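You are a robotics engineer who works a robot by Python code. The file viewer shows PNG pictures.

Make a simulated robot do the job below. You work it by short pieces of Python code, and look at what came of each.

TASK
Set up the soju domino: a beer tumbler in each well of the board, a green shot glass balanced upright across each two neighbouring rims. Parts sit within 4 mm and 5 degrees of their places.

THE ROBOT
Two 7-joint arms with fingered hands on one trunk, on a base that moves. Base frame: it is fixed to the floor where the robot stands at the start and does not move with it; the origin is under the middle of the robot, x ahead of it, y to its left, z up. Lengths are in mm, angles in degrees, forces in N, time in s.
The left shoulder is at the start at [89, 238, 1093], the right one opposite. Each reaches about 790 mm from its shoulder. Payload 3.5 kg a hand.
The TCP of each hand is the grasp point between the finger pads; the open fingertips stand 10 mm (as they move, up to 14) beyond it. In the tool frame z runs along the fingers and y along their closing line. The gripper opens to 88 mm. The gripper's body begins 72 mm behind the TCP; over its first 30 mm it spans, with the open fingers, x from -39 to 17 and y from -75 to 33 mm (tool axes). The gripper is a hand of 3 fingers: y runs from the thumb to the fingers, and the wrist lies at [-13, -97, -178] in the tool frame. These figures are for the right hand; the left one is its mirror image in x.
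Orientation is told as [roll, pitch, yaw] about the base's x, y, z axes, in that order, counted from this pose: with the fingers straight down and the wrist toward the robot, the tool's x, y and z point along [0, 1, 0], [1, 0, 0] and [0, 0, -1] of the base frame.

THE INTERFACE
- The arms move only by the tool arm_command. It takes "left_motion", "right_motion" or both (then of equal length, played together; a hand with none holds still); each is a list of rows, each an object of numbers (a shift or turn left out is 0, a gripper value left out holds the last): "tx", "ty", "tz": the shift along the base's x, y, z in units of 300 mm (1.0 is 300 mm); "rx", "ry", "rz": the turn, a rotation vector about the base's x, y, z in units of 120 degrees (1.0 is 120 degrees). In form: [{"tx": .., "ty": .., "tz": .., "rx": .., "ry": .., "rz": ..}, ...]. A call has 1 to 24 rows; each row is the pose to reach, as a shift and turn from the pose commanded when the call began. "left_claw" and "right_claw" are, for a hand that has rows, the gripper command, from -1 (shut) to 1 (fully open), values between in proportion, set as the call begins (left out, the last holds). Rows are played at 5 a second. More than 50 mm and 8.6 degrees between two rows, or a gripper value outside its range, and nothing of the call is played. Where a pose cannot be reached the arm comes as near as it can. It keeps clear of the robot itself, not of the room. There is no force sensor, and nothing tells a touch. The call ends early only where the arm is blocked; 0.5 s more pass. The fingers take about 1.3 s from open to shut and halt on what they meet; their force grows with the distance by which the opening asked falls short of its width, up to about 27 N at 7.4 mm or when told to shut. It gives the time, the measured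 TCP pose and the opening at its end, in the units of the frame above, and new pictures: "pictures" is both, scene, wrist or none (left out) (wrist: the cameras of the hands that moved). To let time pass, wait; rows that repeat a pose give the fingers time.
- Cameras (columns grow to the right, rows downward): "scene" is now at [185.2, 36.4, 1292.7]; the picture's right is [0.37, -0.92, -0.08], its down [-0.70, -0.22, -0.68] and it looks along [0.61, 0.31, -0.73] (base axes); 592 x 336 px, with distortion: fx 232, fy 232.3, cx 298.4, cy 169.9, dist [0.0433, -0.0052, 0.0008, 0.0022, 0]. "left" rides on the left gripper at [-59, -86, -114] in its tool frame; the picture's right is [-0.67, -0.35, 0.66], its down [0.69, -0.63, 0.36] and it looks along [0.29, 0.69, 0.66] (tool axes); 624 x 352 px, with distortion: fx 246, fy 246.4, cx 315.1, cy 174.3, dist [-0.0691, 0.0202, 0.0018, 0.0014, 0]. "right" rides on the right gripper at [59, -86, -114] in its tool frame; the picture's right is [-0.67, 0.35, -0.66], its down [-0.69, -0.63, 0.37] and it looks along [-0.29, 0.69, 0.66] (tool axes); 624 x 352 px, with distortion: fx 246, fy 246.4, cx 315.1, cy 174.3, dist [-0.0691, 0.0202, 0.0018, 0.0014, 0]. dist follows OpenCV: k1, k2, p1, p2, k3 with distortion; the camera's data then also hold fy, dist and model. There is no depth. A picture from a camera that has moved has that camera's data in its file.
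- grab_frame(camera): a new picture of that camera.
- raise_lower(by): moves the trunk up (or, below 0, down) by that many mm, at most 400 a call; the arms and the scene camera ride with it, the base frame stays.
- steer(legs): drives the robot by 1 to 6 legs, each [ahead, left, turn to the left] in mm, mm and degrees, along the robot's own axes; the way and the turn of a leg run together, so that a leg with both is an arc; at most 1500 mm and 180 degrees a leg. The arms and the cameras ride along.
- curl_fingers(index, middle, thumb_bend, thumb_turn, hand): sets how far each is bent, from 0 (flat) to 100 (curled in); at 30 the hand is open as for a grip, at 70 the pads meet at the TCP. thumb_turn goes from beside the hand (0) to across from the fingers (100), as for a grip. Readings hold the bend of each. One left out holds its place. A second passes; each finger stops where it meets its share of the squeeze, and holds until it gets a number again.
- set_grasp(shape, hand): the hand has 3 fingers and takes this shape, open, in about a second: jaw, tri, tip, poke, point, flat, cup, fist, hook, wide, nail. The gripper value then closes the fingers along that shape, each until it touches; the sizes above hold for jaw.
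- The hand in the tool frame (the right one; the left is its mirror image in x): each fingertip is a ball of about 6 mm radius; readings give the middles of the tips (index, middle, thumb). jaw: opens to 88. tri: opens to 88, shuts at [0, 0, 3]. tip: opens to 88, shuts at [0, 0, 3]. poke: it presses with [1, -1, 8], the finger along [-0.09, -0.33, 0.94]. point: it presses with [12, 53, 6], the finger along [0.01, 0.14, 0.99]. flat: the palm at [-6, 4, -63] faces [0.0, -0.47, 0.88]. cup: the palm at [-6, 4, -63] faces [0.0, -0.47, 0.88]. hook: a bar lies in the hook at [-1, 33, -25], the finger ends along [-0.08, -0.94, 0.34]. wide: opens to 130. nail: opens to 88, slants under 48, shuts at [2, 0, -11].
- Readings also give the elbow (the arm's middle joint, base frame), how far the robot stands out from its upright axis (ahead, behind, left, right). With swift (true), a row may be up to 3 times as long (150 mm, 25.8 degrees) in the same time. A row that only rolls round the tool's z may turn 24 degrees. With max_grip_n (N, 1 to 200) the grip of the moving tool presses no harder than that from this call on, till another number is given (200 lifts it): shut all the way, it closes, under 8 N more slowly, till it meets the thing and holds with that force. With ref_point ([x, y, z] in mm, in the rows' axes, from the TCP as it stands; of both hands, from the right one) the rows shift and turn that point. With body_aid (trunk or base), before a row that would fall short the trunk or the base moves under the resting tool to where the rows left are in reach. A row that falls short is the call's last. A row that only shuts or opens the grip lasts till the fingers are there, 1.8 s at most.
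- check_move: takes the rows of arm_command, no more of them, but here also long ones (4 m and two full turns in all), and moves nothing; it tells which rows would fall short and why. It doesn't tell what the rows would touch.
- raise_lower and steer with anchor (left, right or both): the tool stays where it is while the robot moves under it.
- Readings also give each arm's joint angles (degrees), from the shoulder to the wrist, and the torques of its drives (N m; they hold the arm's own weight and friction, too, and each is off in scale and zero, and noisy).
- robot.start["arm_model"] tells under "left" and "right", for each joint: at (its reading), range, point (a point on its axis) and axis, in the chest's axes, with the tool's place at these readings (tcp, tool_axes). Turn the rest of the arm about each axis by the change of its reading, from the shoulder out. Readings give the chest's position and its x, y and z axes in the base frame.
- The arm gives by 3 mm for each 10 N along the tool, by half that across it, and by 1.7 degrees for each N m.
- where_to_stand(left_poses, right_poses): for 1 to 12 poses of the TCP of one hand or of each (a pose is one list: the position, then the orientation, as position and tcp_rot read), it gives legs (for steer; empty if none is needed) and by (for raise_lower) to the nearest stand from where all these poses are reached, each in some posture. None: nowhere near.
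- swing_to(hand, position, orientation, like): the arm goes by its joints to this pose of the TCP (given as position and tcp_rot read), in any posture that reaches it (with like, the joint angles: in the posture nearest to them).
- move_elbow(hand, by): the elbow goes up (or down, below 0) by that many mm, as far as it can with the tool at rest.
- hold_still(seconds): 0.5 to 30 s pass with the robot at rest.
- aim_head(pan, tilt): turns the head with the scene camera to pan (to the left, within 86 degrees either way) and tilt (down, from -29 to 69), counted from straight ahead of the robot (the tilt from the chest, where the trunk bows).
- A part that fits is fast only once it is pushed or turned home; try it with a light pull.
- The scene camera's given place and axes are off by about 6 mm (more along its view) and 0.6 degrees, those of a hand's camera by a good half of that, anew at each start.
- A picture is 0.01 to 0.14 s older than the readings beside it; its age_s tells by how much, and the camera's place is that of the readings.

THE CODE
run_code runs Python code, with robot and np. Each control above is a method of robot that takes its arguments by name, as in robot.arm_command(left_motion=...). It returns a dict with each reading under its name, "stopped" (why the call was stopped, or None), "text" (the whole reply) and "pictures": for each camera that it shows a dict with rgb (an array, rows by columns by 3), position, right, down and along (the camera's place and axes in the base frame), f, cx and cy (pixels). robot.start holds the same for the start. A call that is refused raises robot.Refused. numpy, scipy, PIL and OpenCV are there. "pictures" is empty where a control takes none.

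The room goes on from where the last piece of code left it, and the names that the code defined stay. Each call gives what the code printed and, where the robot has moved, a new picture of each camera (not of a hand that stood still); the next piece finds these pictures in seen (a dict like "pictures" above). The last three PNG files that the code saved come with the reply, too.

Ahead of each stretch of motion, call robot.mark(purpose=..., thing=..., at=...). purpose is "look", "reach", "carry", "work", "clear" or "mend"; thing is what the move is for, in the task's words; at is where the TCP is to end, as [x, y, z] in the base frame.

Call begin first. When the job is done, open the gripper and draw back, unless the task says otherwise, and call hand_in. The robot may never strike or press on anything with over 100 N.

Request:
begin()

```text
The code runs in /workdir/runs/start0.
t: 0.0
left_position: [446.6, 340.0, 1110.5]
left_tcp_rot: [-0.1, 0.0, 0.1]
left_gripper_width: 87.8
left_shape: jaw
left_bend: [30.0, 30.0, 30.0, 97.0]
left_fingertips: [[-4.7, 48.9, 1.5], [9.8, 49.5, 2.5], [-0.3, -49.3, 1.1]]
left_joint angles: [55.2, 105.7, -10.6, 120.0, 124.8, -96.2, 71.5]
left_joint torques: [5.58, 7.01, 5.55, -2.15, -0.14, 0.17, 0.12]
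left_elbow: [133.2, 517.8, 1188.6]
right_position: [456.4, -100.5, 1047.0]
right_tcp_rot: [0.1, 0.1, 0.0]
right_gripper_width: 87.6
right_shape: jaw
right_bend: [30.0, 30.0, 30.0, 97.0]
right_fingertips: [[5.1, 49.0, 2.4], [-9.1, 50.5, 2.6], [-0.4, -50.2, 0.9]]
right_joint angles: [114.3, 65.2, -72.4, 128.0, -135.9, 106.3, -124.3]
right_joint torques: [9.77, 2.16, 6.24, -2.02, -0.43, 0.0, 0.07]
right_elbow: [319.6, -397.9, 1222.5]
trunk travel left (down, up): [-175.0, 280.0]
robot x, y, heading: [1.0, 0.0, -0.0]
stands out: [520.0, 230.0, 594.0, 459.0]
chest position: [34.7, 0.7, 1094.3]
chest axes: [[0.9781, -0.0002, -0.2079], [0.0, 1.0, -0.0008], [0.2079, 0.0008, 0.9781]]
head pan, tilt: [22.5, 35.6]
at 0 s; pictures: scene, right, left
```

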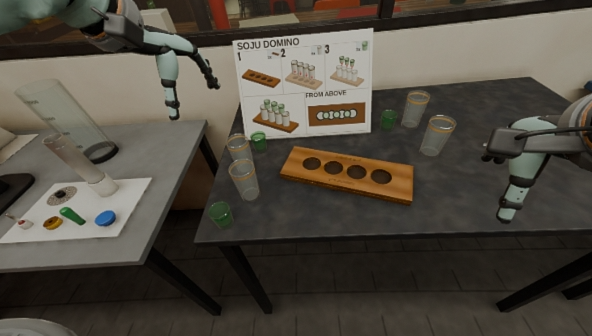

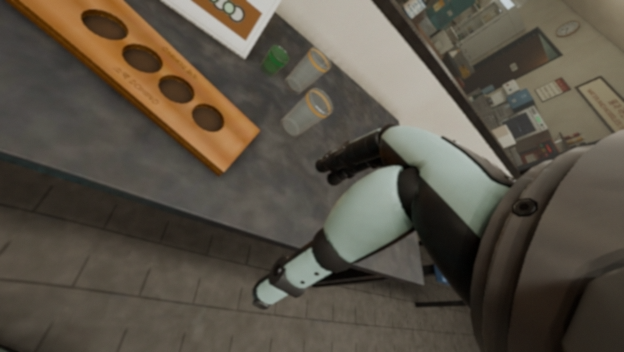

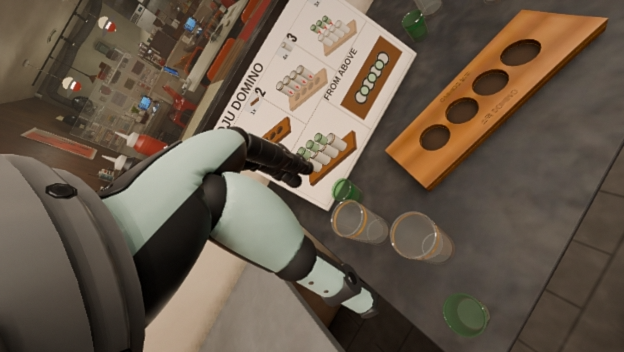

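```python
import cv2, json
from PIL import Image
print(robot.start.keys())
for k,v in robot.start.items():
    if k not in ('pictures','text'): print(k, v)
P0=robot.start['pictures']
for c,p in P0.items():
    print(c,{k:(v if k!='rgb' else v.shape) for k,v in p.items()})
def up(p,name,s=3,box=None):
    im=p['rgb'] if isinstance(p,dict) else p
    if box: im=im[box[1]:box[3],box[0]:box[2]]
    im=cv2.resize(im,None,fx=s,fy=s,interpolation=cv2.INTER_CUBIC)
    Image.fromarray(im).save(name)
up(P0['scene'],'a.png',5,(190,20,480,250))
up(P0['left'],'b.png',3)
up(P0['right'],'c.png',3)
```

```text
dict_keys(['stopped', 'text', 't', 'left_position', 'left_tcp_rot', 'left_gripper_width', 'left_shape', 'left_bend', 'left_fingertips', 'left_joint angles', 'left_joint torques', 'left_elbow', 'right_position', 'right_tcp_rot', 'right_gripper_width', 'right_shape', 'right_bend', 'right_fingertips', 'right_joint angles', 'right_joint torques', 'right_elbow', 'trunk travel left (down, up)', 'robot x, y, heading', 'stands out', 'chest position', 'chest axes', 'head pan, tilt', 'pictures', 'arm_model'])
stopped None
t 0.0
left_position [446.6, 340.0, 1110.5]
left_tcp_rot [-0.1, 0.0, 0.1]
left_gripper_width 87.8
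left_shape jaw
left_bend [30.0, 30.0, 30.0, 97.0]
left_fingertips [[-4.7, 48.9, 1.5], [9.8, 49.5, 2.5], [-0.3, -49.3, 1.1]]
left_joint angles [55.2, 105.7, -10.6, 120.0, 124.8, -96.2, 71.5]
left_joint torques [5.58, 7.01, 5.55, -2.15, -0.14, 0.17, 0.12]
left_elbow [133.2, 517.8, 1188.6]
right_position [456.4, -100.5, 1047.0]
right_tcp_rot [0.1, 0.1, 0.0]
right_gripper_width 87.6
right_shape jaw
right_bend [30.0, 30.0, 30.0, 97.0]
right_fingertips [[5.1, 49.0, 2.4], [-9.1, 50.5, 2.6], [-0.4, -50.2, 0.9]]
right_joint angles [114.3, 65.2, -72.4, 128.0, -135.9, 106.3, -124.3]
right_joint torques [9.77, 2.16, 6.24, -2.02, -0.43, 0.0, 0.07]
right_elbow [319.6, -397.9, 1222.5]
trunk travel left (down, up) [-175.0, 280.0]
robot x, y, heading [1.0, 0.0, -0.0]
stands out [520.0, 230.0, 594.0, 459.0]
chest position [34.7, 0.7, 1094.3]
chest axes [[0.9781, -0.0002, -0.2079], [0.0, 1.0, -0.0008], [0.2079, 0.0008, 0.9781]]
head pan, tilt [22.5, 35.6]
arm_model {'left': {'at': [55.21, 105.71, -10.63, 120.04, 124.79, -96.23, 71.54], 'range': [[-66.0, 170.0], [-23.0, 147.0], [-147.0, 147.0], [2.0, 144.0], [-164.0, 164.0], [-164.0, 164.0], [-172.0, 172.0]], 'point': [[36.4, 172.1, 0.8], [52.7, 237.0, 9.1], [54.5, 323.6, 34.6], [79.2, 519.7, 113.5], [145.3, 479.8, 170.4], [262.9, 350.8, 255.9], [304.5, 350.8, 220.0]], 'axis': [[0.0011, -0.9551, -0.2963], [0.5681, -0.2432, 0.7862], [-0.0201, -0.9591, -0.2822], [0.7038, 0.1869, -0.6854], [-0.6047, 0.664, -0.4398], [-0.9154, -0.2751, -0.2941], [-0.7563, -0.0011, 0.6543]], 'slides': [False, False, False, False, False, False, False], 'tcp': [395.0, 338.3, 102.5], 'tool_axes': [[-0.001, 1.0, 0.0005], [0.9777, 0.0009, 0.2102], [0.2102, 0.0007, -0.9777]]}, 'right': {'at': [114.32, 65.24, -72.37, 128.0, -135.89, 106.35, -124.32], 'range': [[-66.0,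 170.0], [-23.0, 147.0], [-147.0, 147.0], [2.0, 144.0], [-164.0, 164.0], [-164.0, 164.0], [-172.0, 172.0]], 'point': [[36.4, -173.9, 0.5], [54.5, -233.0, 27.4], [109.4, -289.9, 71.1], [252.5, -400.1, 183.5], [278.8, -309.3, 199.3], [285.7, -115.0, 196.0], [327.3, -115.0, 159.9]], 'axis': [[-0.0008, -0.9556, 0.2948], [0.4147, -0.2685, -0.8695], [0.6077, -0.6295, 0.4842], [-0.6003, 0.0351, 0.799], [0.0356, 0.9992, -0.0172], [-0.0906, 0.4889, -0.8677], [0.7558, 0.001, -0.6548]], 'slides': [False, False, False, False, False, False, False], 'tcp': [417.7, -102.1, 42.4], 'tool_axes': [[-0.0006, 1.0, 0.0007], [0.9778, 0.0005, 0.2095], [0.2095, 0.0009, -0.9778]]}}
scene {'position': array([ 185.2,   36.4, 1292.7]), 'right': array([ 0.3737, -0.9242, -0.0787]), 'down': array([-0.6953, -0.2229, -0.6833]), 'along': array([ 0.614 ,  0.3101, -0.7259]), 'f': 232.0, 'cx': 298.4, 'cy': 169.9, 'fy': 232.3, 'dist': array([ 0.0433, -0.0052,  0.0008,  0.0022,  0.    ]), 'model': 'radial', 'age_s': 0.044, 'rgb': (336, 592, 3)}
right {'position': array([ 371.5,  -41.2, 1160.4]), 'right': array([ 0.3506, -0.6698,  0.6546]), 'down': array([-0.6293, -0.6861, -0.3651]), 'along': array([ 0.6936, -0.2839, -0.6621]), 'f': 246.0, 'cx': 315.1, 'cy': 174.3, 'fy': 246.4, 'dist': array([-0.0691,  0.0202,  0.0018,  0.0014,  0.    ]), 'model': 'radial', 'age_s': 0.055, 'rgb': (352, 624, 3)}
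left {'position': array([ 358.8,  280.5, 1222.2]), 'right': array([-0.3476, -0.6706, -0.6553]), 'down': array([-0.6309,  0.6843, -0.3657]), 'along': array([ 0.6937,  0.2863, -0.6609]), 'f': 246.0, 'cx': 315.1, 'cy': 174.3, 'fy': 246.4, 'dist': array([-0.0691,  0.0202,  0.0018,  0.0014,  0.    ]), 'model': 'radial', 'age_s': 0.033, 'rgb': (352, 624, 3)}
at 0 s; pictures: a.png, b.png, c.png
```

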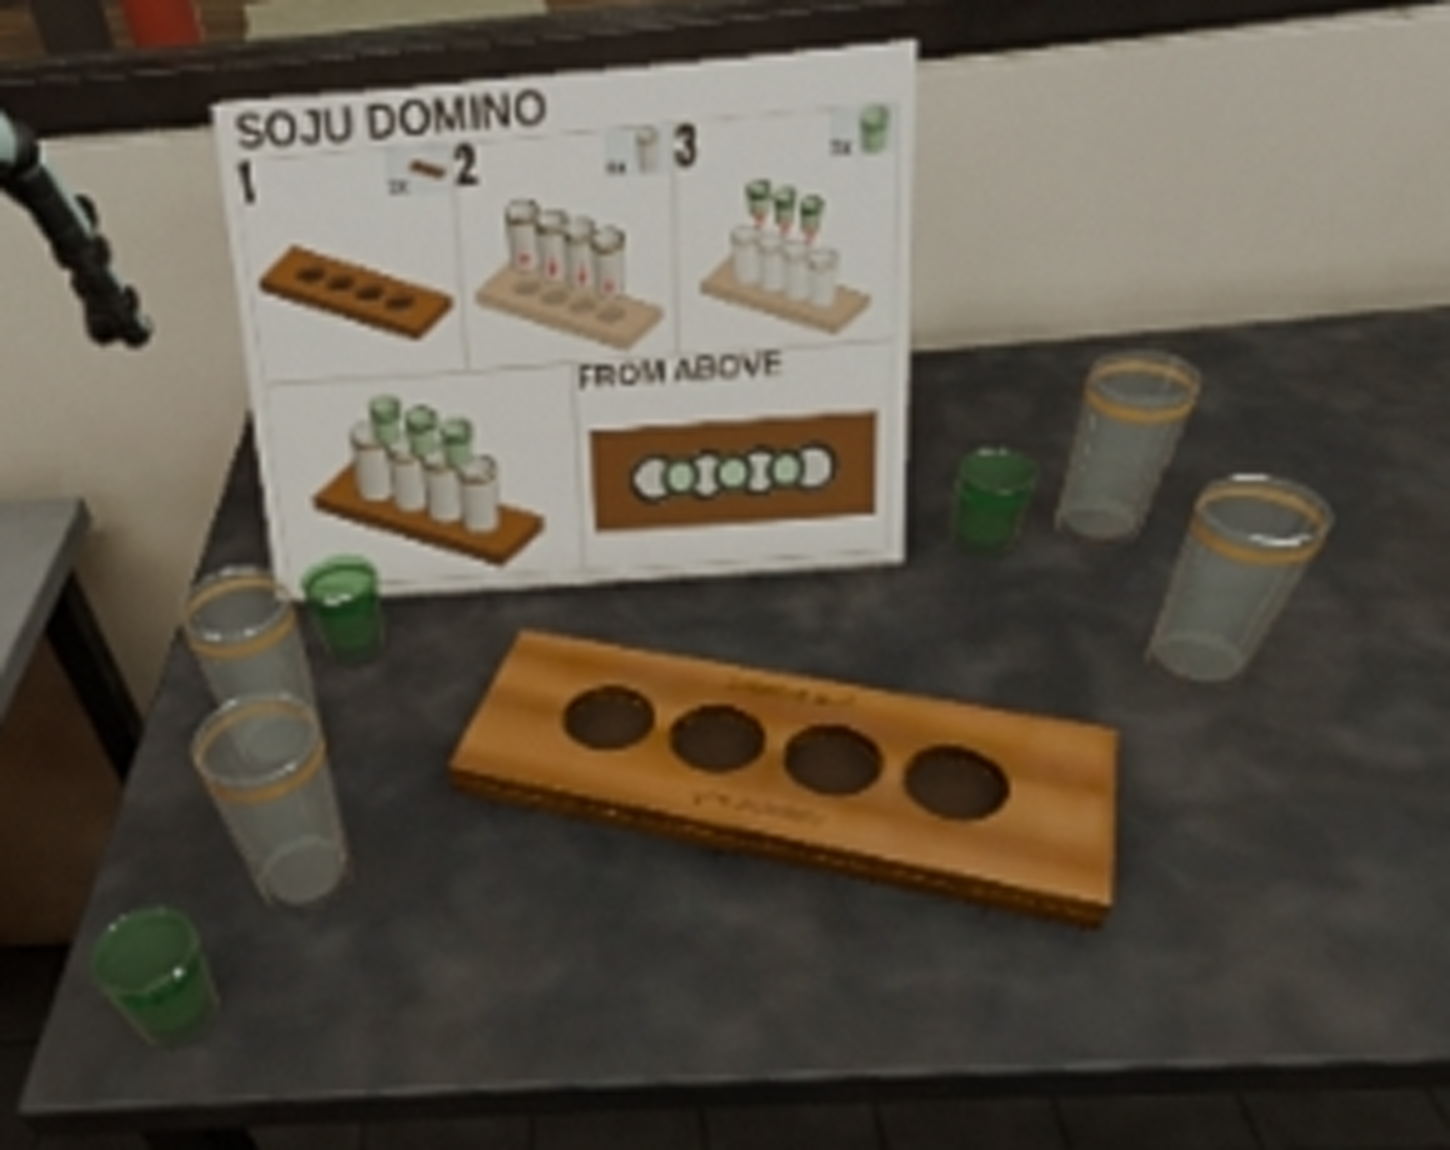

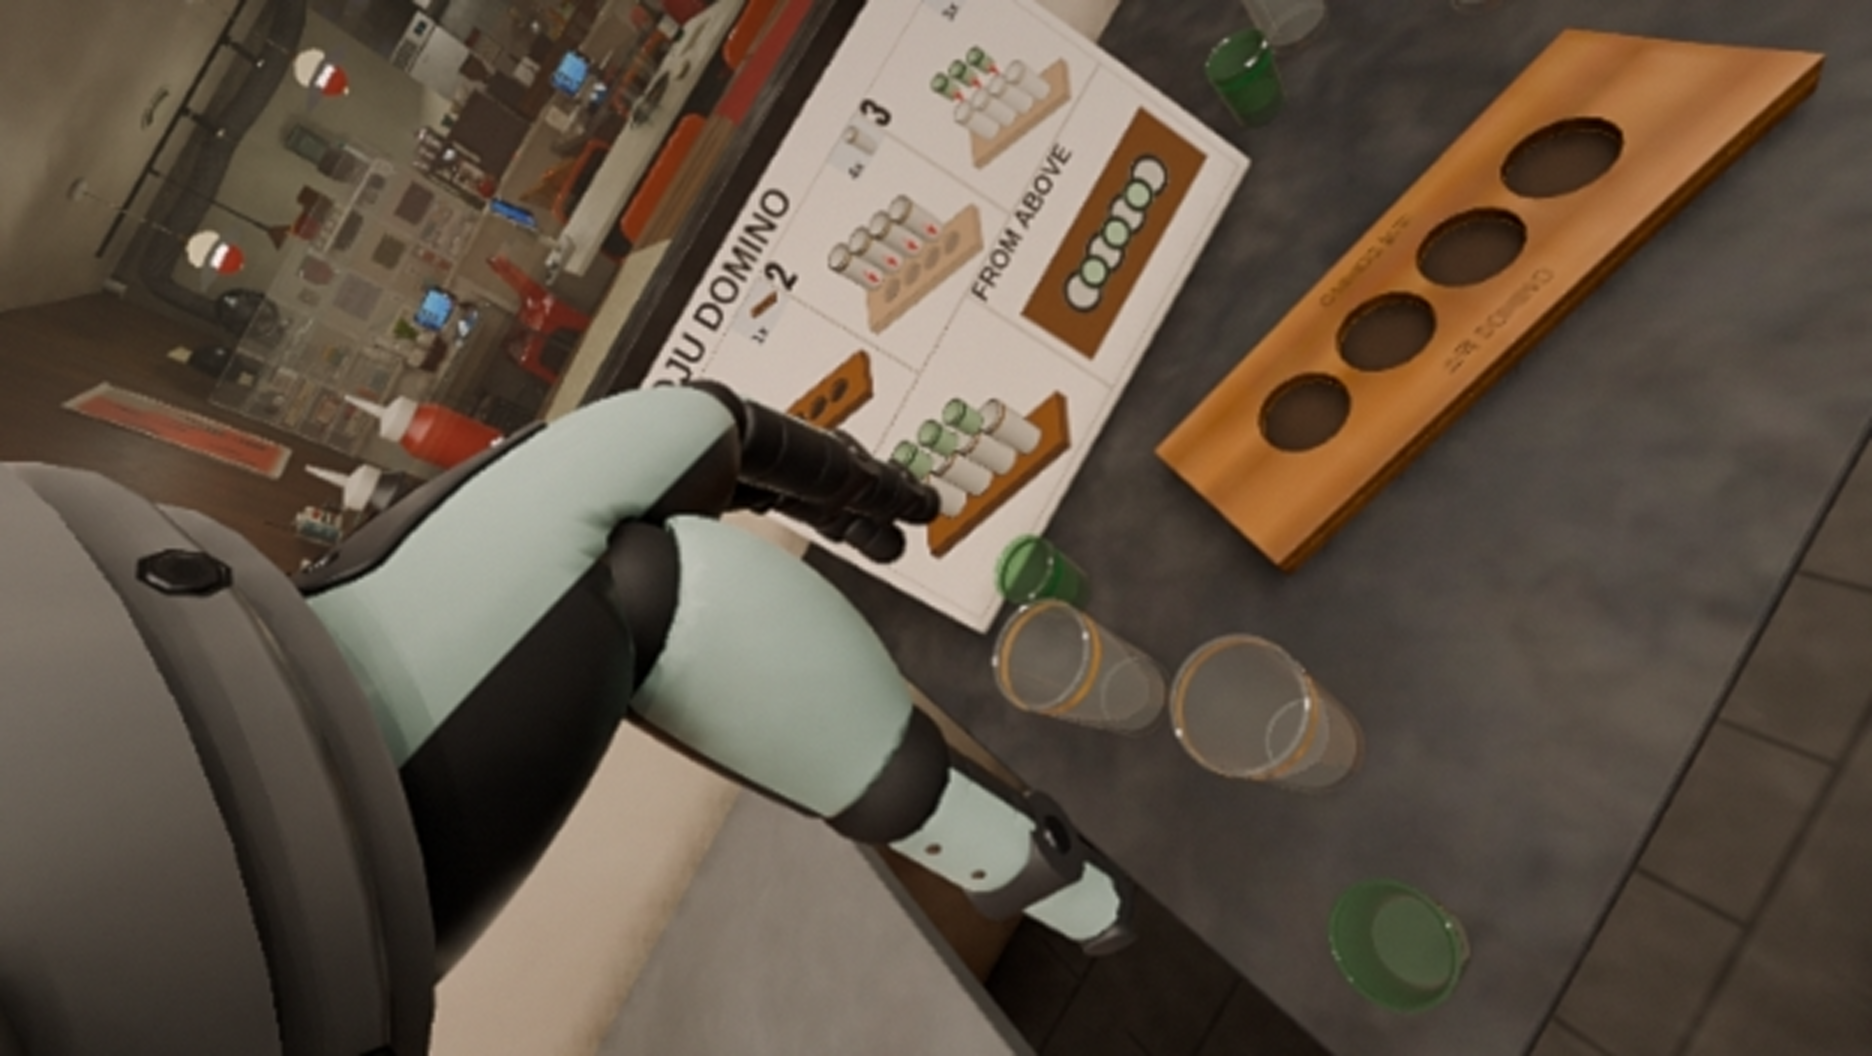

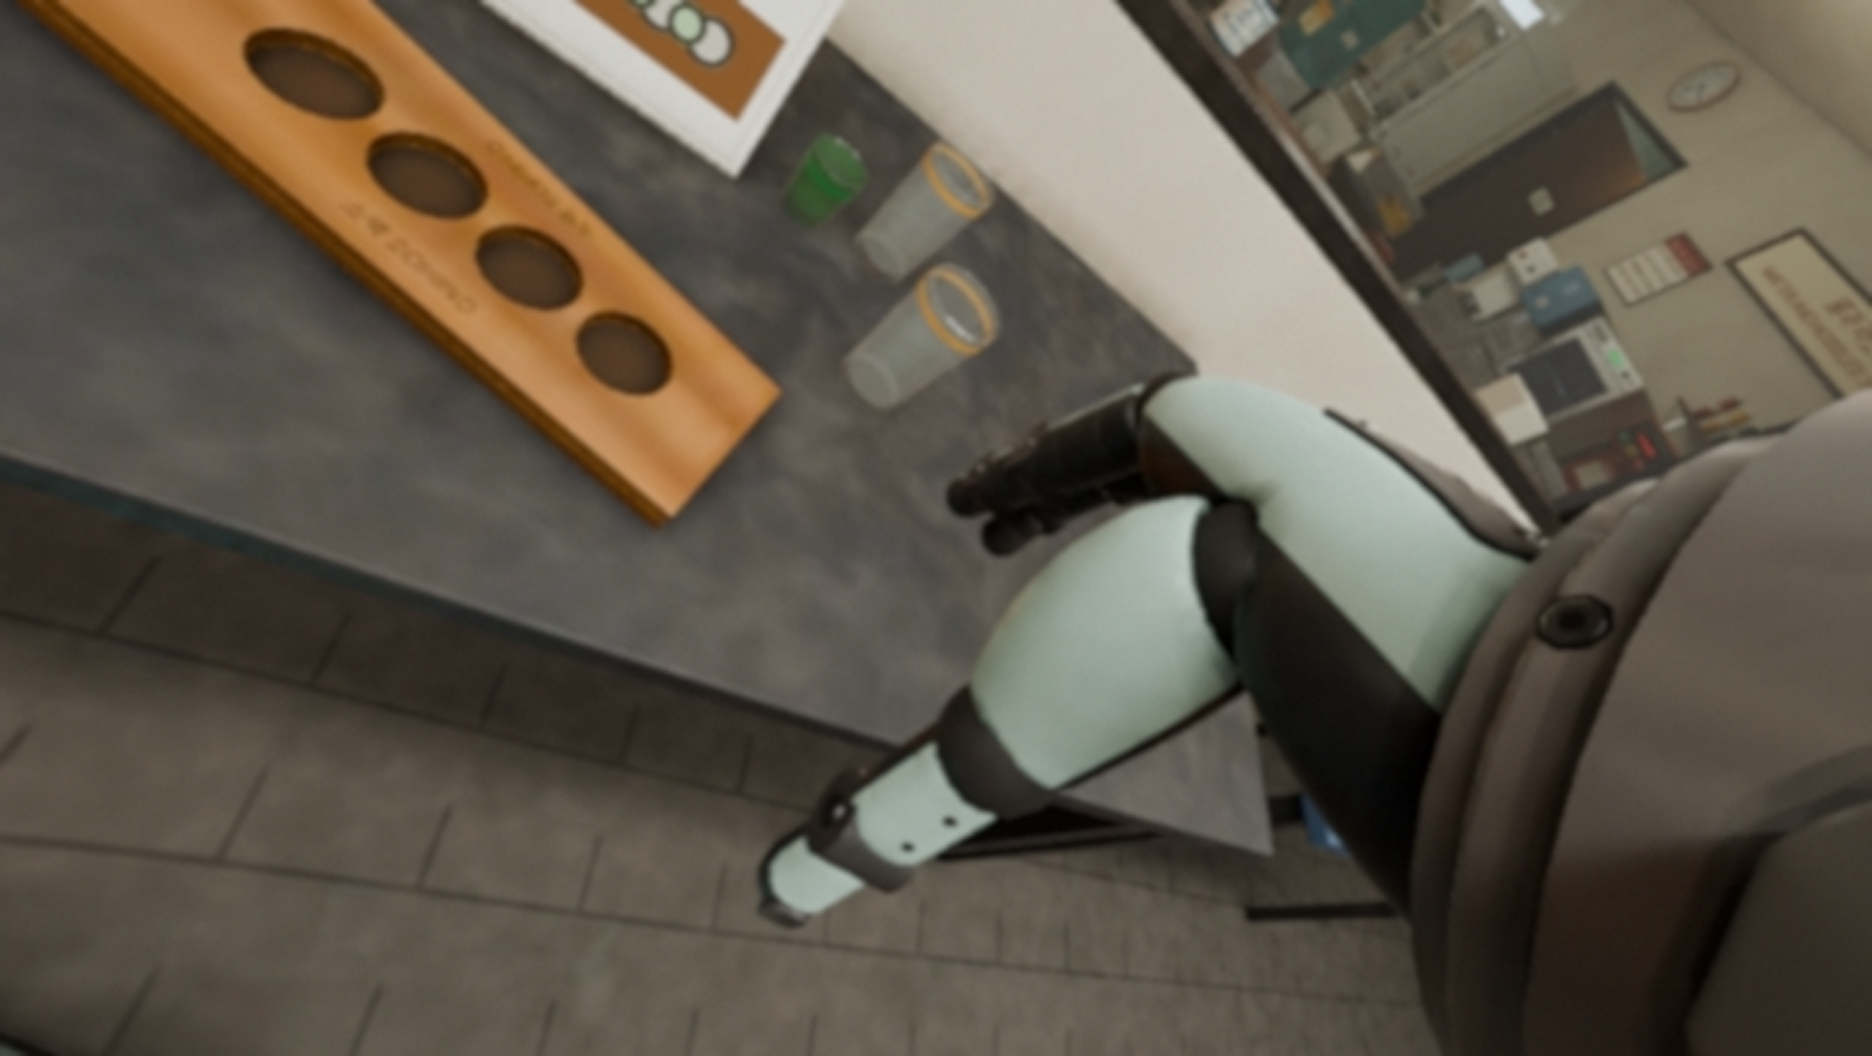

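```python
from scipy.optimize import least_squares
from scipy.spatial.transform import Rotation as Rot
def Kd(p): return np.array([[p['f'],0,p['cx']],[0,p['fy'],p['cy']],[0,0,1.]]),np.array(p['dist'],float)
def Rc(p):
    R=np.array([p['right'],p['down'],p['along']],float)
    u,s,vt=np.linalg.svd(R); return u@vt
def proj(p,X):
    X=np.atleast_2d(np.array(X,float)); Y=(X-p['position'])@Rc(p).T
    x=Y[:,0]/Y[:,2]; y=Y[:,1]/Y[:,2]; k1,k2,p1,p2,k3=p['dist']
    r2=x*x+y*y; g=1+k1*r2+k2*r2**2+k3*r2**3
    xd=x*g+2*p1*x*y+p2*(r2+2*x*x); yd=y*g+p1*(r2+2*y*y)+2*p2*x*y
    return np.c_[p['f']*xd+p['cx'],p['fy']*yd+p['cy']]
def ray(p,uv):
    K,d=Kd(p); uv=np.array(uv,float).reshape(-1,1,2)
    n=cv2.undistortPointsIter(uv,K,d,None,None,(3,50,1e-9)).reshape(-1,2)
    v=np.c_[n,np.ones(len(n))]@Rc(p); return v/np.linalg.norm(v,axis=1)[:,None]
def onz(p,uv,z):
    v=ray(p,uv); t=(z-p['position'][2])/v[:,2]; return p['position']+v*t[:,None]
def tri(obs):
    A=np.zeros((3,3));b=np.zeros(3)
    for p,uv in obs:
        v=ray(p,uv)[0];M=np.eye(3)-np.outer(v,v);A+=M;b+=M@p['position']
    X=np.linalg.solve(A,b)
    return X,[np.round(proj(p,X)[0]-uv,1) for p,uv in obs]
S,L,Rr=P0['scene'],P0['left'],P0['right']
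def s5(x,y): return np.array([190+(x+.5)/5-.5,20+(y+.5)/5-.5])
def u3(x,y): return np.array([(x+.5)/3-.5,(y+.5)/3-.5])
np.set_printoptions(precision=1,suppress=True,linewidth=160)
pts={'w1':[(S,s5(609,717)),(L,u3(1304,412)),(Rr,u3(314,74))],
'w2':[(S,s5(717,738)),(L,u3(1387,332)),(Rr,u3(427,175))],
'w3':[(S,s5(833,760)),(L,u3(1472,247)),(Rr,u3(529,268))],
'w4':[(S,s5(956,782)),(L,u3(1562,157)),(Rr,u3(624,352))],
'cFL':[(S,s5(521,631)),(L,u3(1157,452))],
'cNL':[(S,s5(449,767)),(L,u3(1282,565))],
'cFR':[(S,s5(1119,730)),(L,u3(1566,30)),(Rr,u3(780,391))],
'cNR':[(S,s5(1111,907)),(L,u3(1823,54)),(Rr,u3(671,516))],
'signR':[(S,s5(904,561)),(L,u3(1249,160)),(Rr,u3(736,178))],
'signTR':[(S,s5(916,41)),(S,s5(916,41))][:0] or [(S,s5(278,600)),(L,u3(985,632))],
'tA rim':[(S,s5(259,740)),(L,u3(1243,706))],
'tB rim':[(S,s5(239,603)),(L,u3(1043,657))],
'tC rim':[(S,s5(1264,510)),(Rr,u3(964,304))],
'tD rim':[(S,s5(1143,378)),(Rr,u3(960,178))],
'tA base':[(S,s5(303,872)),(L,u3(1312,745))],
'tC base':[(S,s5(1198,655)),(Rr,u3(872,380))],
'tD base':[(S,s5(1100,518)),(Rr,u3(882,255)),],
'g1 rim':[(S,s5(146,950)),(L,u3(1395,945))],
'g2 rim':[(S,s5(340,580)),(L,u3(1026,568))],
'g3 rim':[(S,s5(997,470)),(L,u3(1236,58)),(Rr,u3(840,162))],
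}
for k,o in pts.items():
    X,e=tri(o);print(k,X,e)
```

```text
w1 [629.4 215.5 817.3] [array([ 0.1, -1.4]), array([-0. ,  0.1]), array([-1.3,  2.3])]
w2 [631.2 151.8 818.2] [array([ 0. , -1.4]), array([-0.2, -0.1]), array([-1.5,  2.5])]
w3 [634.   88.4 818.3] [array([-0.3, -1.5]), array([ 0., -0.]), array([-1. ,  2.5])]
w4 [636.6  25.6 819.7] [array([-0.6, -1.6]), array([ 0.1, -0.1]), array([-0.6,  2.7])]
cFL [686.6 294.6 812.6] [array([ 0.4, -0.5]), array([0.4, 0.9])]
cNL [564.4 287.8 813.6] [array([ 0.4, -0.4]), array([0.3, 0.9])]
cFR [702.5 -47.7 817. ] [array([-1.1, -1.5]), array([ 0.3, -0.3]), array([-0.1,  2.5])]
cNR [582.9 -53.3 816.3] [array([-0.9, -2.2]), array([-0. ,  0.6]), array([-0.3,  3.3])]
signR [848.5  86.3 795.2] [array([-0.2, -1.3]), array([0.7, 0.5]), array([-0.3,  1.2])]
signTR [692.3 484.2 789.5] [array([ 0.6, -0.7]), array([0.4, 1.3])]
tA rim [483.3 339.1 899.5] [array([ 0.3, -0.2]), array([0.1, 0.6])]
tB rim [573.4 409.6 895.8] [array([-0.,  0.]), array([-0. , -0.1])]
tC rim [734.7 -79.3 939.9] [array([ 0.4, -0.5]), array([-0.8,  0.3])]
tD rim [901.2 -25.2 908.3] [array([-0.,  0.]), array([ 0.1, -0. ])]
tA base [484.1 342.1 793.3] [array([ 0.5, -0.4]), array([0.2, 1.2])]
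tC base [757.5 -82.5 831.8] [array([ 0.1, -1.2]), array([-0.9,  1.3])]
tD base [877.1 -25.2 827.4] [array([ 0.2, -0.5]), array([-0.6,  0.4])]
g1 rim [388.3 359.3 844.4] [array([ 0.3, -0.1]), array([0.1, 0.7])]
g2 rim [668.8 409.7 841.3] [array([ 0.4, -0.6]), array([0.4, 1. ])]
g3 rim [886.2  43.  847. ] [array([-0.3, -0.9]), array([ 0.1, -0.4]), array([-0.7,  1.3])]
at 0 s; pictures: none, as the robot has not moved
```

```python
for n,uv in dict(FL=(194,242),F2=(480,232),F3=(590,228),BL=(240,102),B2=(480,82),B3=(580,76),o1=(142,261),o2=(206,120),o3=(0,268)).items():
    print(n,onz(S,uv,795)[0])
print(onz(Rr,u3(1270,853),795),onz(Rr,u3(1195,365),795),onz(Rr,u3(0,455),795))
# sign top corners: assume same horizontal direction as the bottom
a=np.array([692.3,484.2,792]);b=np.array([848.5,86.3,792]);d=(b-a)/np.linalg.norm(b-a)
for uv,c in ((s5(916,41),b),(s5(212,104),a)):
    v=ray(S,uv)[0];t=((c-S['position'])@d)/(v@d);print('sign top',S['position']+t*v)
up(L,'a.png',8,(320,165,510,345))
up(S,'b.png',10,(200,120,290,235))
up(S,'c.png',10,(370,80,470,165))
```

```text
FL [314.6 397.7 795. ]
F2 [ 556.1 -195.8  795. ]
F3 [ 638.8 -389.1  795. ]
BL [894.2 631.8 795. ]
B2 [1258.9 -250.8  795. ]
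B3 [1361.3 -559.6  795. ]
o1 [238.5 480.9 795. ]
o2 [742.5 692.9 795. ]
o3 [118.  782.5 795. ]
[[ 757.3 -653.2  795. ]] [[1336.  -409.4  795. ]] [[438.2 128.1 795. ]]
sign top [ 999.6  145.6 1051.5]
sign top [ 827.8  537.4 1056.4]
at 0 s; pictures: a.png, b.png, c.png
```

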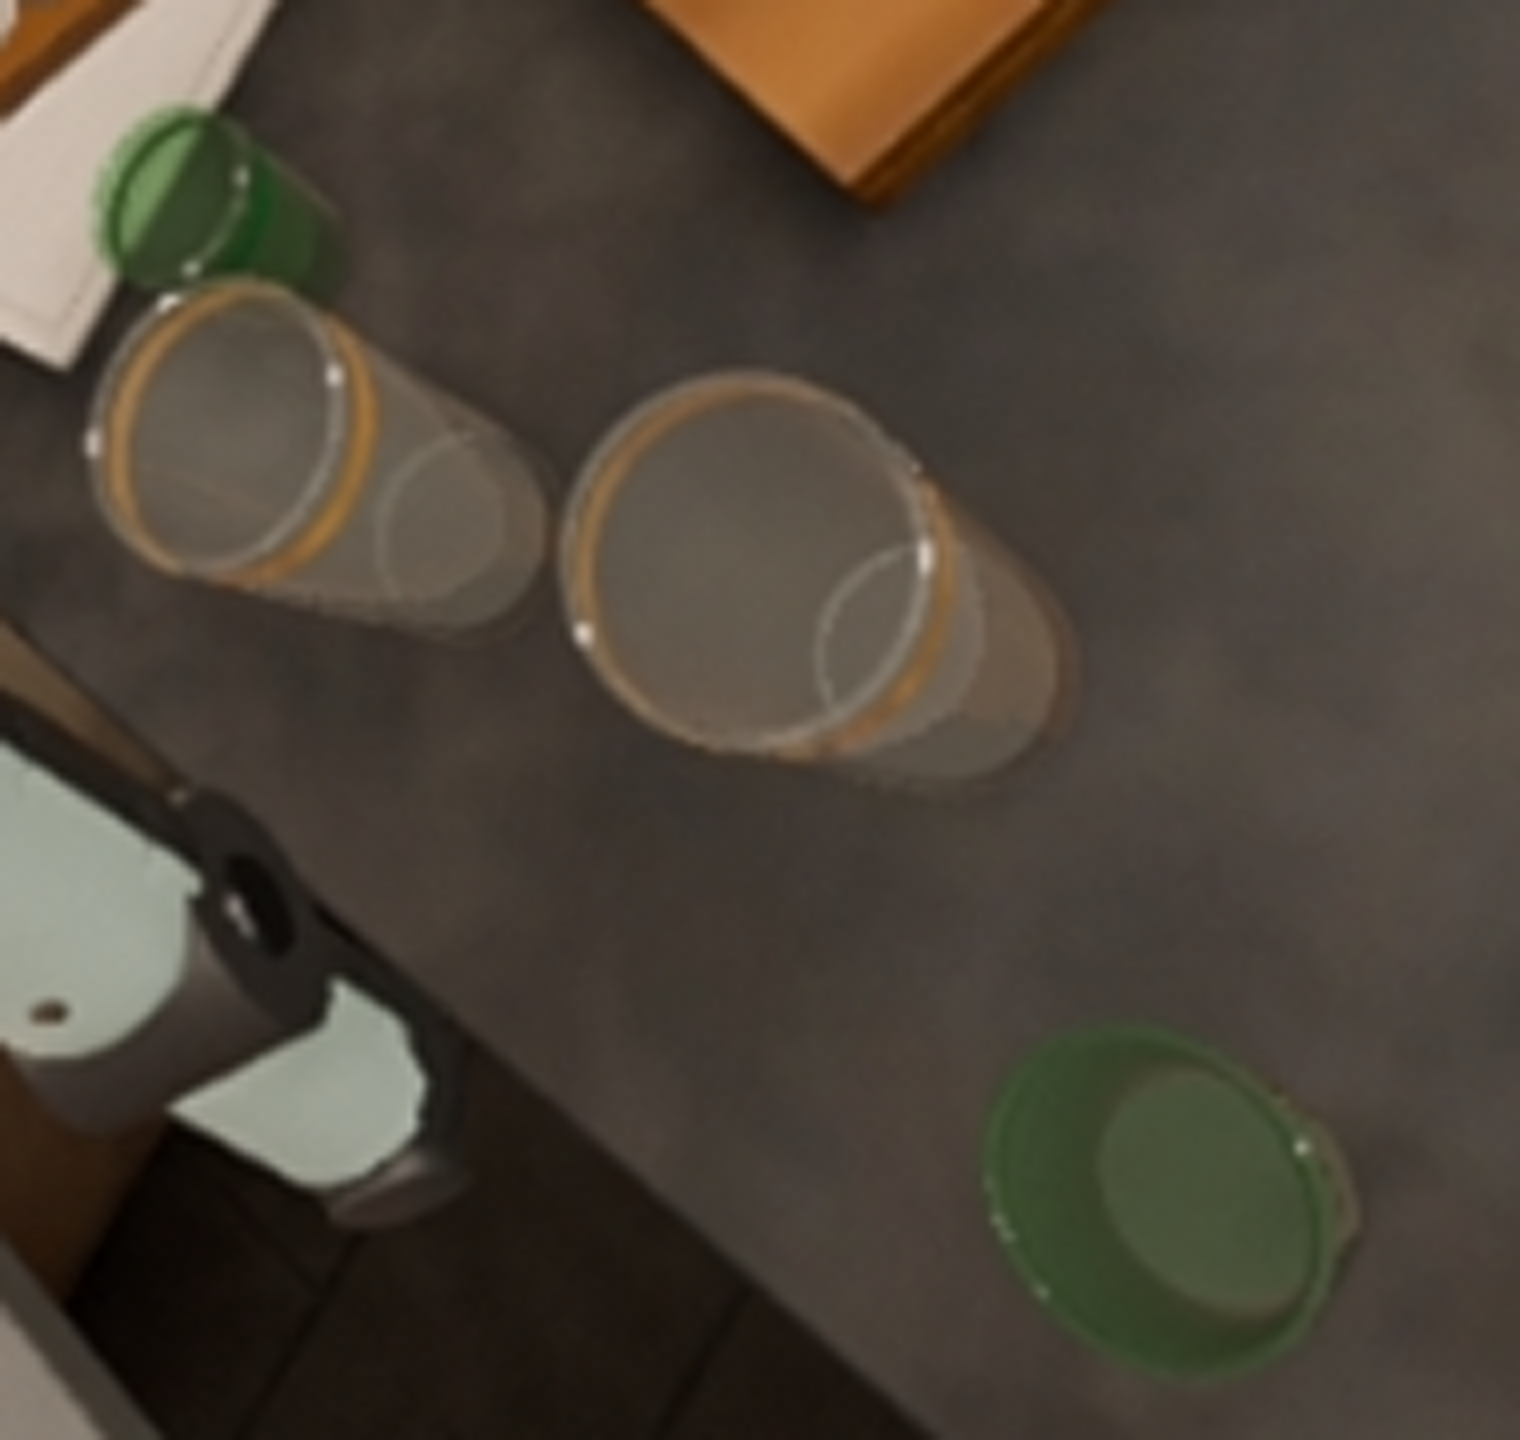

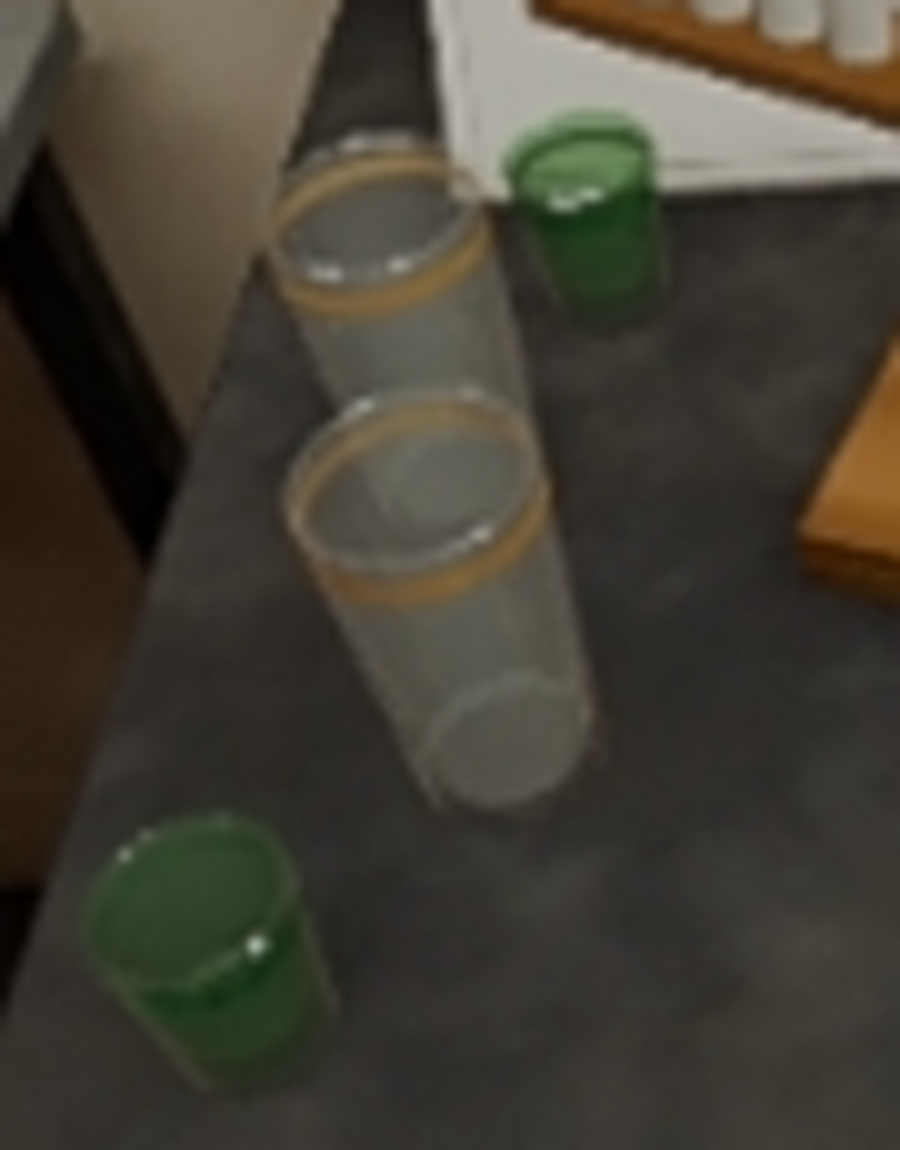

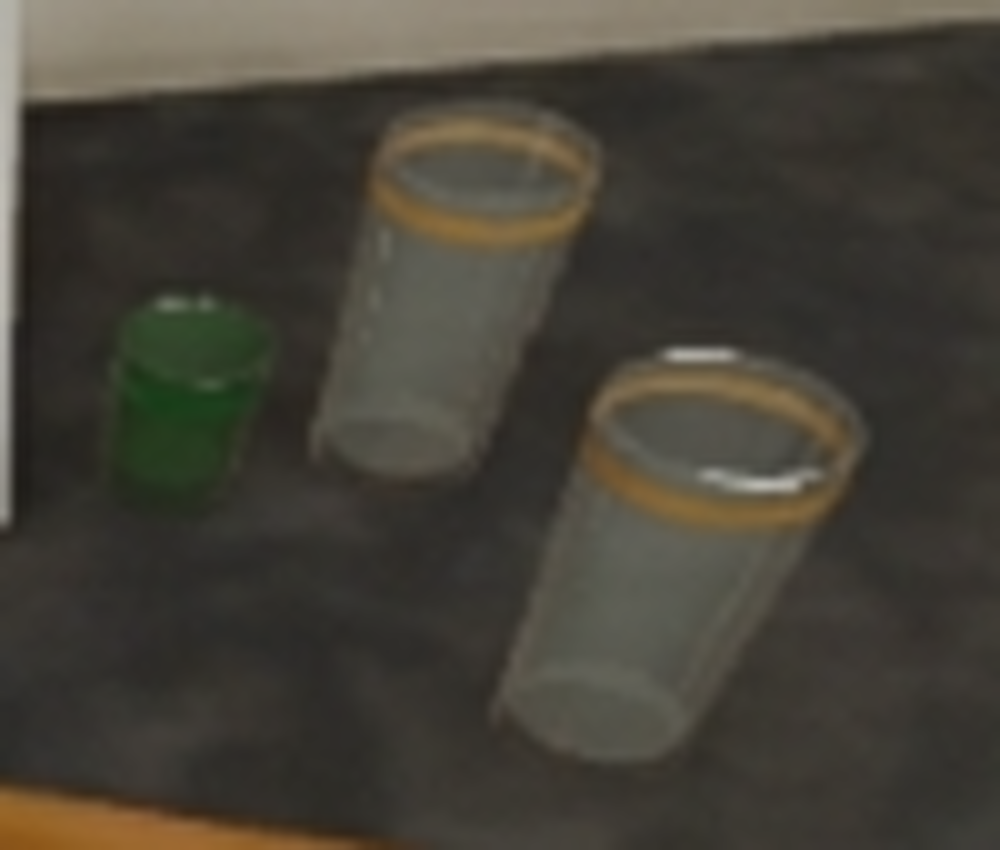

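```python
from scipy.ndimage import map_coordinates, gaussian_filter
CAL={c:np.zeros(6) for c in ('scene','left','right')}
def cor(p,c,cal=None):
    d=(cal or CAL)[c]; R=Rc(p); q=dict(p)
    q['position']=p['position']+d[:3]@R
    R2=Rot.from_rotvec(np.radians(d[3:])).as_matrix().T@R
    q['right'],q['down'],q['along']=R2; return q
PICS={'S0':(S,'scene'),'L0':(L,'left'),'R0':(Rr,'right')}
def pc(i,cal=None): return cor(PICS[i][0],PICS[i][1],cal)
M=dict(bx=633,by=120,ba=2.2,sp=63.5,zb=815,rw=26,bl=172,bw=60,zt=793,H=108,rt=30,hg=98,rg=29.3,h=50,rs=23,
 Ax=483,Ay=340,Bx=573,By=410,Cx=760,Cy=-90,Dx=900,Dy=-28,g1x=388,g1y=359,g2x=669,g2y=410,g3x=886,g3y=43)
def bdir(M): a=np.radians(M['ba']); return np.array([np.sin(a),-np.cos(a)]),np.array([np.cos(a),np.sin(a)])
def well(i,M_=None):
    m=M_ or M; u,v=bdir(m); return np.array([m['bx'],m['by']])+u*m['sp']*(i-2.5)
def corner(n,m):
    u,v=bdir(m); return np.r_[np.array([m['bx'],m['by']])+u*m['bl']*(1 if n[2]=='R' else -1)+v*m['bw']*(1 if n[1]=='F' else -1),m['zb']]
def circ(n,m):
    if n[0]=='w': return np.r_[well(int(n[1]),m),m['zb']],m['rw']
    o,k=n.split('_')
    xy=[m[o+'x'],m[o+'y']]
    z0=m['zt']+(m['dz'] if o[0]=='P' else 0)
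    if o[0]=='g':
        if k=='rim': return np.r_[xy,z0+m['h']],m['rs']
        if k=='base': return np.r_[xy,z0],m['rsb']
    if k=='rim': return np.r_[xy,z0+m['H']],m['rt']
    if k=='gold': return np.r_[xy,z0+m['hg']],m['rg']
    if k=='base': return np.r_[xy,z0],m['rb']
    if k=='floor': return np.r_[xy,z0+m['hf']],m['rf']
PT=[];CV=[]
nm={id(S):'S0',id(L):'L0',id(Rr):'R0'}
for k,o in pts.items():
    if k[0] in 'wc' or 'rim' in k:
        kk=k if k[0] in 'wc' else k.replace('t','').replace(' ','_')
        for p,uv in o: PT.append((nm[id(p)],kk,uv,0.7))
def cdist(p,c,r,uv):
    X=onz(p,uv,c[2]); d=X[:,:2]-c[:2]; n=np.linalg.norm(d,axis=1); e=np.c_[d/n[:,None],np.zeros(len(d))]
    Q=c+e*r; t=np.c_[-e[:,1],e[:,0],e[:,2]]
    q=proj(p,Q); tt=proj(p,Q+t*.2)-q; tt/=np.linalg.norm(tt,axis=1)[:,None]
    return (uv-q)[:,0]*tt[:,1]-(uv-q)[:,1]*tt[:,0]
SIG={'scene':np.array([4,4,6,.4,.4,.4]),'left':np.array([2.2,2.2,3,.25,.25,.25]),'right':np.array([2.2,2.2,3,.25,.25,.25])}
EXTRA=[]
def solve(free=None,show=True):
    free=free or list(M); cams=list(CAL); x0=np.r_[[M[k] for k in free],np.concatenate([CAL[c] for c in cams])]
    def unp(x):
        m=dict(M);m.update(zip(free,x)); return m,{c:x[len(free)+6*i:len(free)+6*i+6] for i,c in enumerate(cams)}
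    def f(x,det=False):
        m,cal=unp(x); ps={i:pc(i,cal) for i in PICS}; r=[];D=[]
        for i,k,uv,s in PT:
            X=corner(k,m) if k[0]=='c' else circ(k,m)[0]
            e=(proj(ps[i],X)[0]-uv); r.append(e/s); D.append((i,k,e.round(1)))
        for i,k,uv,s in CV:
            c,rr=circ(k,m); e=cdist(ps[i],c,rr,uv); r.append(e/s*np.sqrt(min(1,6/len(e)))); D.append((i,k,len(e),round(e.mean(),2),round(e.std(),2)))
        for g in EXTRA: r.append(np.atleast_1d(g(m,cal,ps)))
        for c in cams: r.append(cal[c]/SIG[c])
        r.append((x[:len(free)]-x0[:len(free)])/100)
        return D if det else np.concatenate(r)
    o=least_squares(f,x0,loss='soft_l1',f_scale=2)
    m,cal=unp(o.x);M.update(m);CAL.update(cal)
    sd=np.sqrt(np.diag(np.linalg.inv(o.jac.T@o.jac)))
    if show:
        print('cost',o.cost); print(', '.join(f'{k} {M[k]:.1f}±{s:.1f}' for k,s in zip(free,sd)))
        for c in cams: print(c,np.round(CAL[c],2).tolist())
    return f(o.x,True)
D=solve([k for k in M if k not in('zt',)]);print(D)
def cpts(c,r,n=72):
    a=np.linspace(0,2*np.pi,n,endpoint=False); return c+np.c_[r*np.cos(a),r*np.sin(a),0*a]
def overlay(i,names,name,s=4,box=None,extra=(),pts_=True,gain=1):
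    p=pc(i); im=p['rgb']; box=box or (0,0,im.shape[1],im.shape[0])
    im=cv2.resize(im[box[1]:box[3],box[0]:box[2]],None,fx=s,fy=s,interpolation=cv2.INTER_CUBIC)
    im=np.clip(im*float(gain),0,255).astype(np.uint8)
    T=lambda uv:((uv-np.array(box[:2])+.5)*s-.5)
    for X in [cpts(*circ(n,M)) for n in names]+list(extra):
        for q in T(proj(p,X)): cv2.circle(im,tuple(np.round(q*16).astype(int).tolist()),16,(0,255,255),-1,cv2.LINE_AA,4)
    if pts_:
      for j,k,uv,_ in CV:
        if j==i:
            for q in T(uv): cv2.circle(im,tuple(np.round(q*16).astype(int).tolist()),16,(255,0,0),-1,cv2.LINE_AA,4)
    Image.fromarray(im).save(name)
ALL=['w1','w2','w3','w4']+[o+'_rim' for o in ('A','B','C','D','g1','g2','g3')]
overlay('S0',ALL,'a.png',5,(190,70,480,250));overlay('L0',ALL,'b.png',4,(310,0,624,352));overlay('R0',ALL,'c.png',5,(60,0,350,190))
```

```text
cost 8.55504481932051
bx 632.4±4.4, by 121.3±2.0, ba 3.0±0.2, sp 63.0±0.8, zb 820.6±5.5, rw 26.0±100.0, bl 169.2±2.1, bw 59.4±0.9, H 109.4±5.8, rt 30.0±100.0, hg 98.0±100.0, rg 29.3±100.0, h 56.7±5.6, rs 23.0±100.0, Ax 484.6±3.3, Ay 338.5±3.3, Bx 571.0±4.6, By 406.7±4.4, Cx 797.1±9.0, Cy -86.5±3.6, Dx 914.1±11.3, Dy -23.4±3.2, g1x 390.4±2.4, g1y 357.9±3.4, g2x 665.3±5.4, g2y 406.2±4.4, g3x 883.9±8.2, g3y 44.7±2.7
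scene [0.39, -2.43, 6.1, 0.23, -0.08, -0.11]
left [-0.73, -0.32, 1.5, 0.1, 0.05, 0.03]
right [-0.2, 1.96, -2.3, 0.05, -0.02, -0.19]
[('S0', 'w1', array([ 0.1, -0. ])), ('L0', 'w1', array([0.5, 0.3])), ('R0', 'w1', array([-0.1, -0. ])), ('S0', 'w2', array([ 0.2, -0.2])), ('L0', 'w2', array([-0.2,  0. ])), ('R0', 'w2', array([-0.1,  0.1])), ('S0', 'w3', array([ 0. , -0.3])), ('L0', 'w3', array([-0.4,  0.1])), ('R0', 'w3', array([ 0.1, -0.1])), ('S0', 'w4', array([-0. , -0.1])), ('L0', 'w4', array([-0.5,  0.2])), ('R0', 'w4', array([0.3, 0.6])), ('S0', 'cFL', array([ 0.3, -0.2])), ('L0', 'cFL', array([0.4, 0.2])), ('S0', 'cNL', array([ 0.2, -0.2])), ('L0', 'cNL', array([-0.2, -0.1])), ('S0', 'cFR', array([-0.7, -0.2])), ('L0', 'cFR', array([ 0. , -0.1])), ('R0', 'cFR', array([-0.2,  0.1])), ('S0', 'cNR', array([-0. , -0.7])), ('L0', 'cNR', array([ 0.5, -0.1])), ('R0', 'cNR', array([-0. ,  0.2])), ('S0', 'A_rim', array([0. , 0.5])), ('L0', 'A_rim', array([-0.1, -0.1])), ('S0', 'B_rim', array([-0.5,  0.3])), ('L0', 'B_rim', array([-0. , -0.4])), ('S0', 'C_rim', array([-0.1, -0.1])), ('R0', 'C_rim', array([0. , 0.1])), ('S0', 'D_rim', array([0.3, 1. ])), ('R0', 'D_rim', array([ 0.3, -0.7])), ('S0', 'g1_rim', array([-0.2,  0.3])), ('L0', 'g1_rim', array([-0. , -0.2])), ('S0', 'g2_rim', array([ 0.3, -0.5])), ('L0', 'g2_rim', array([0.1, 0.3])), ('S0', 'g3_rim', array([0.2, 0.2])), ('L0', 'g3_rim', array([-0.1, -0.2])), ('R0', 'g3_rim', array([-0.2, -0.1]))]
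at 0 s; pictures: a.png, b.png, c.png
```

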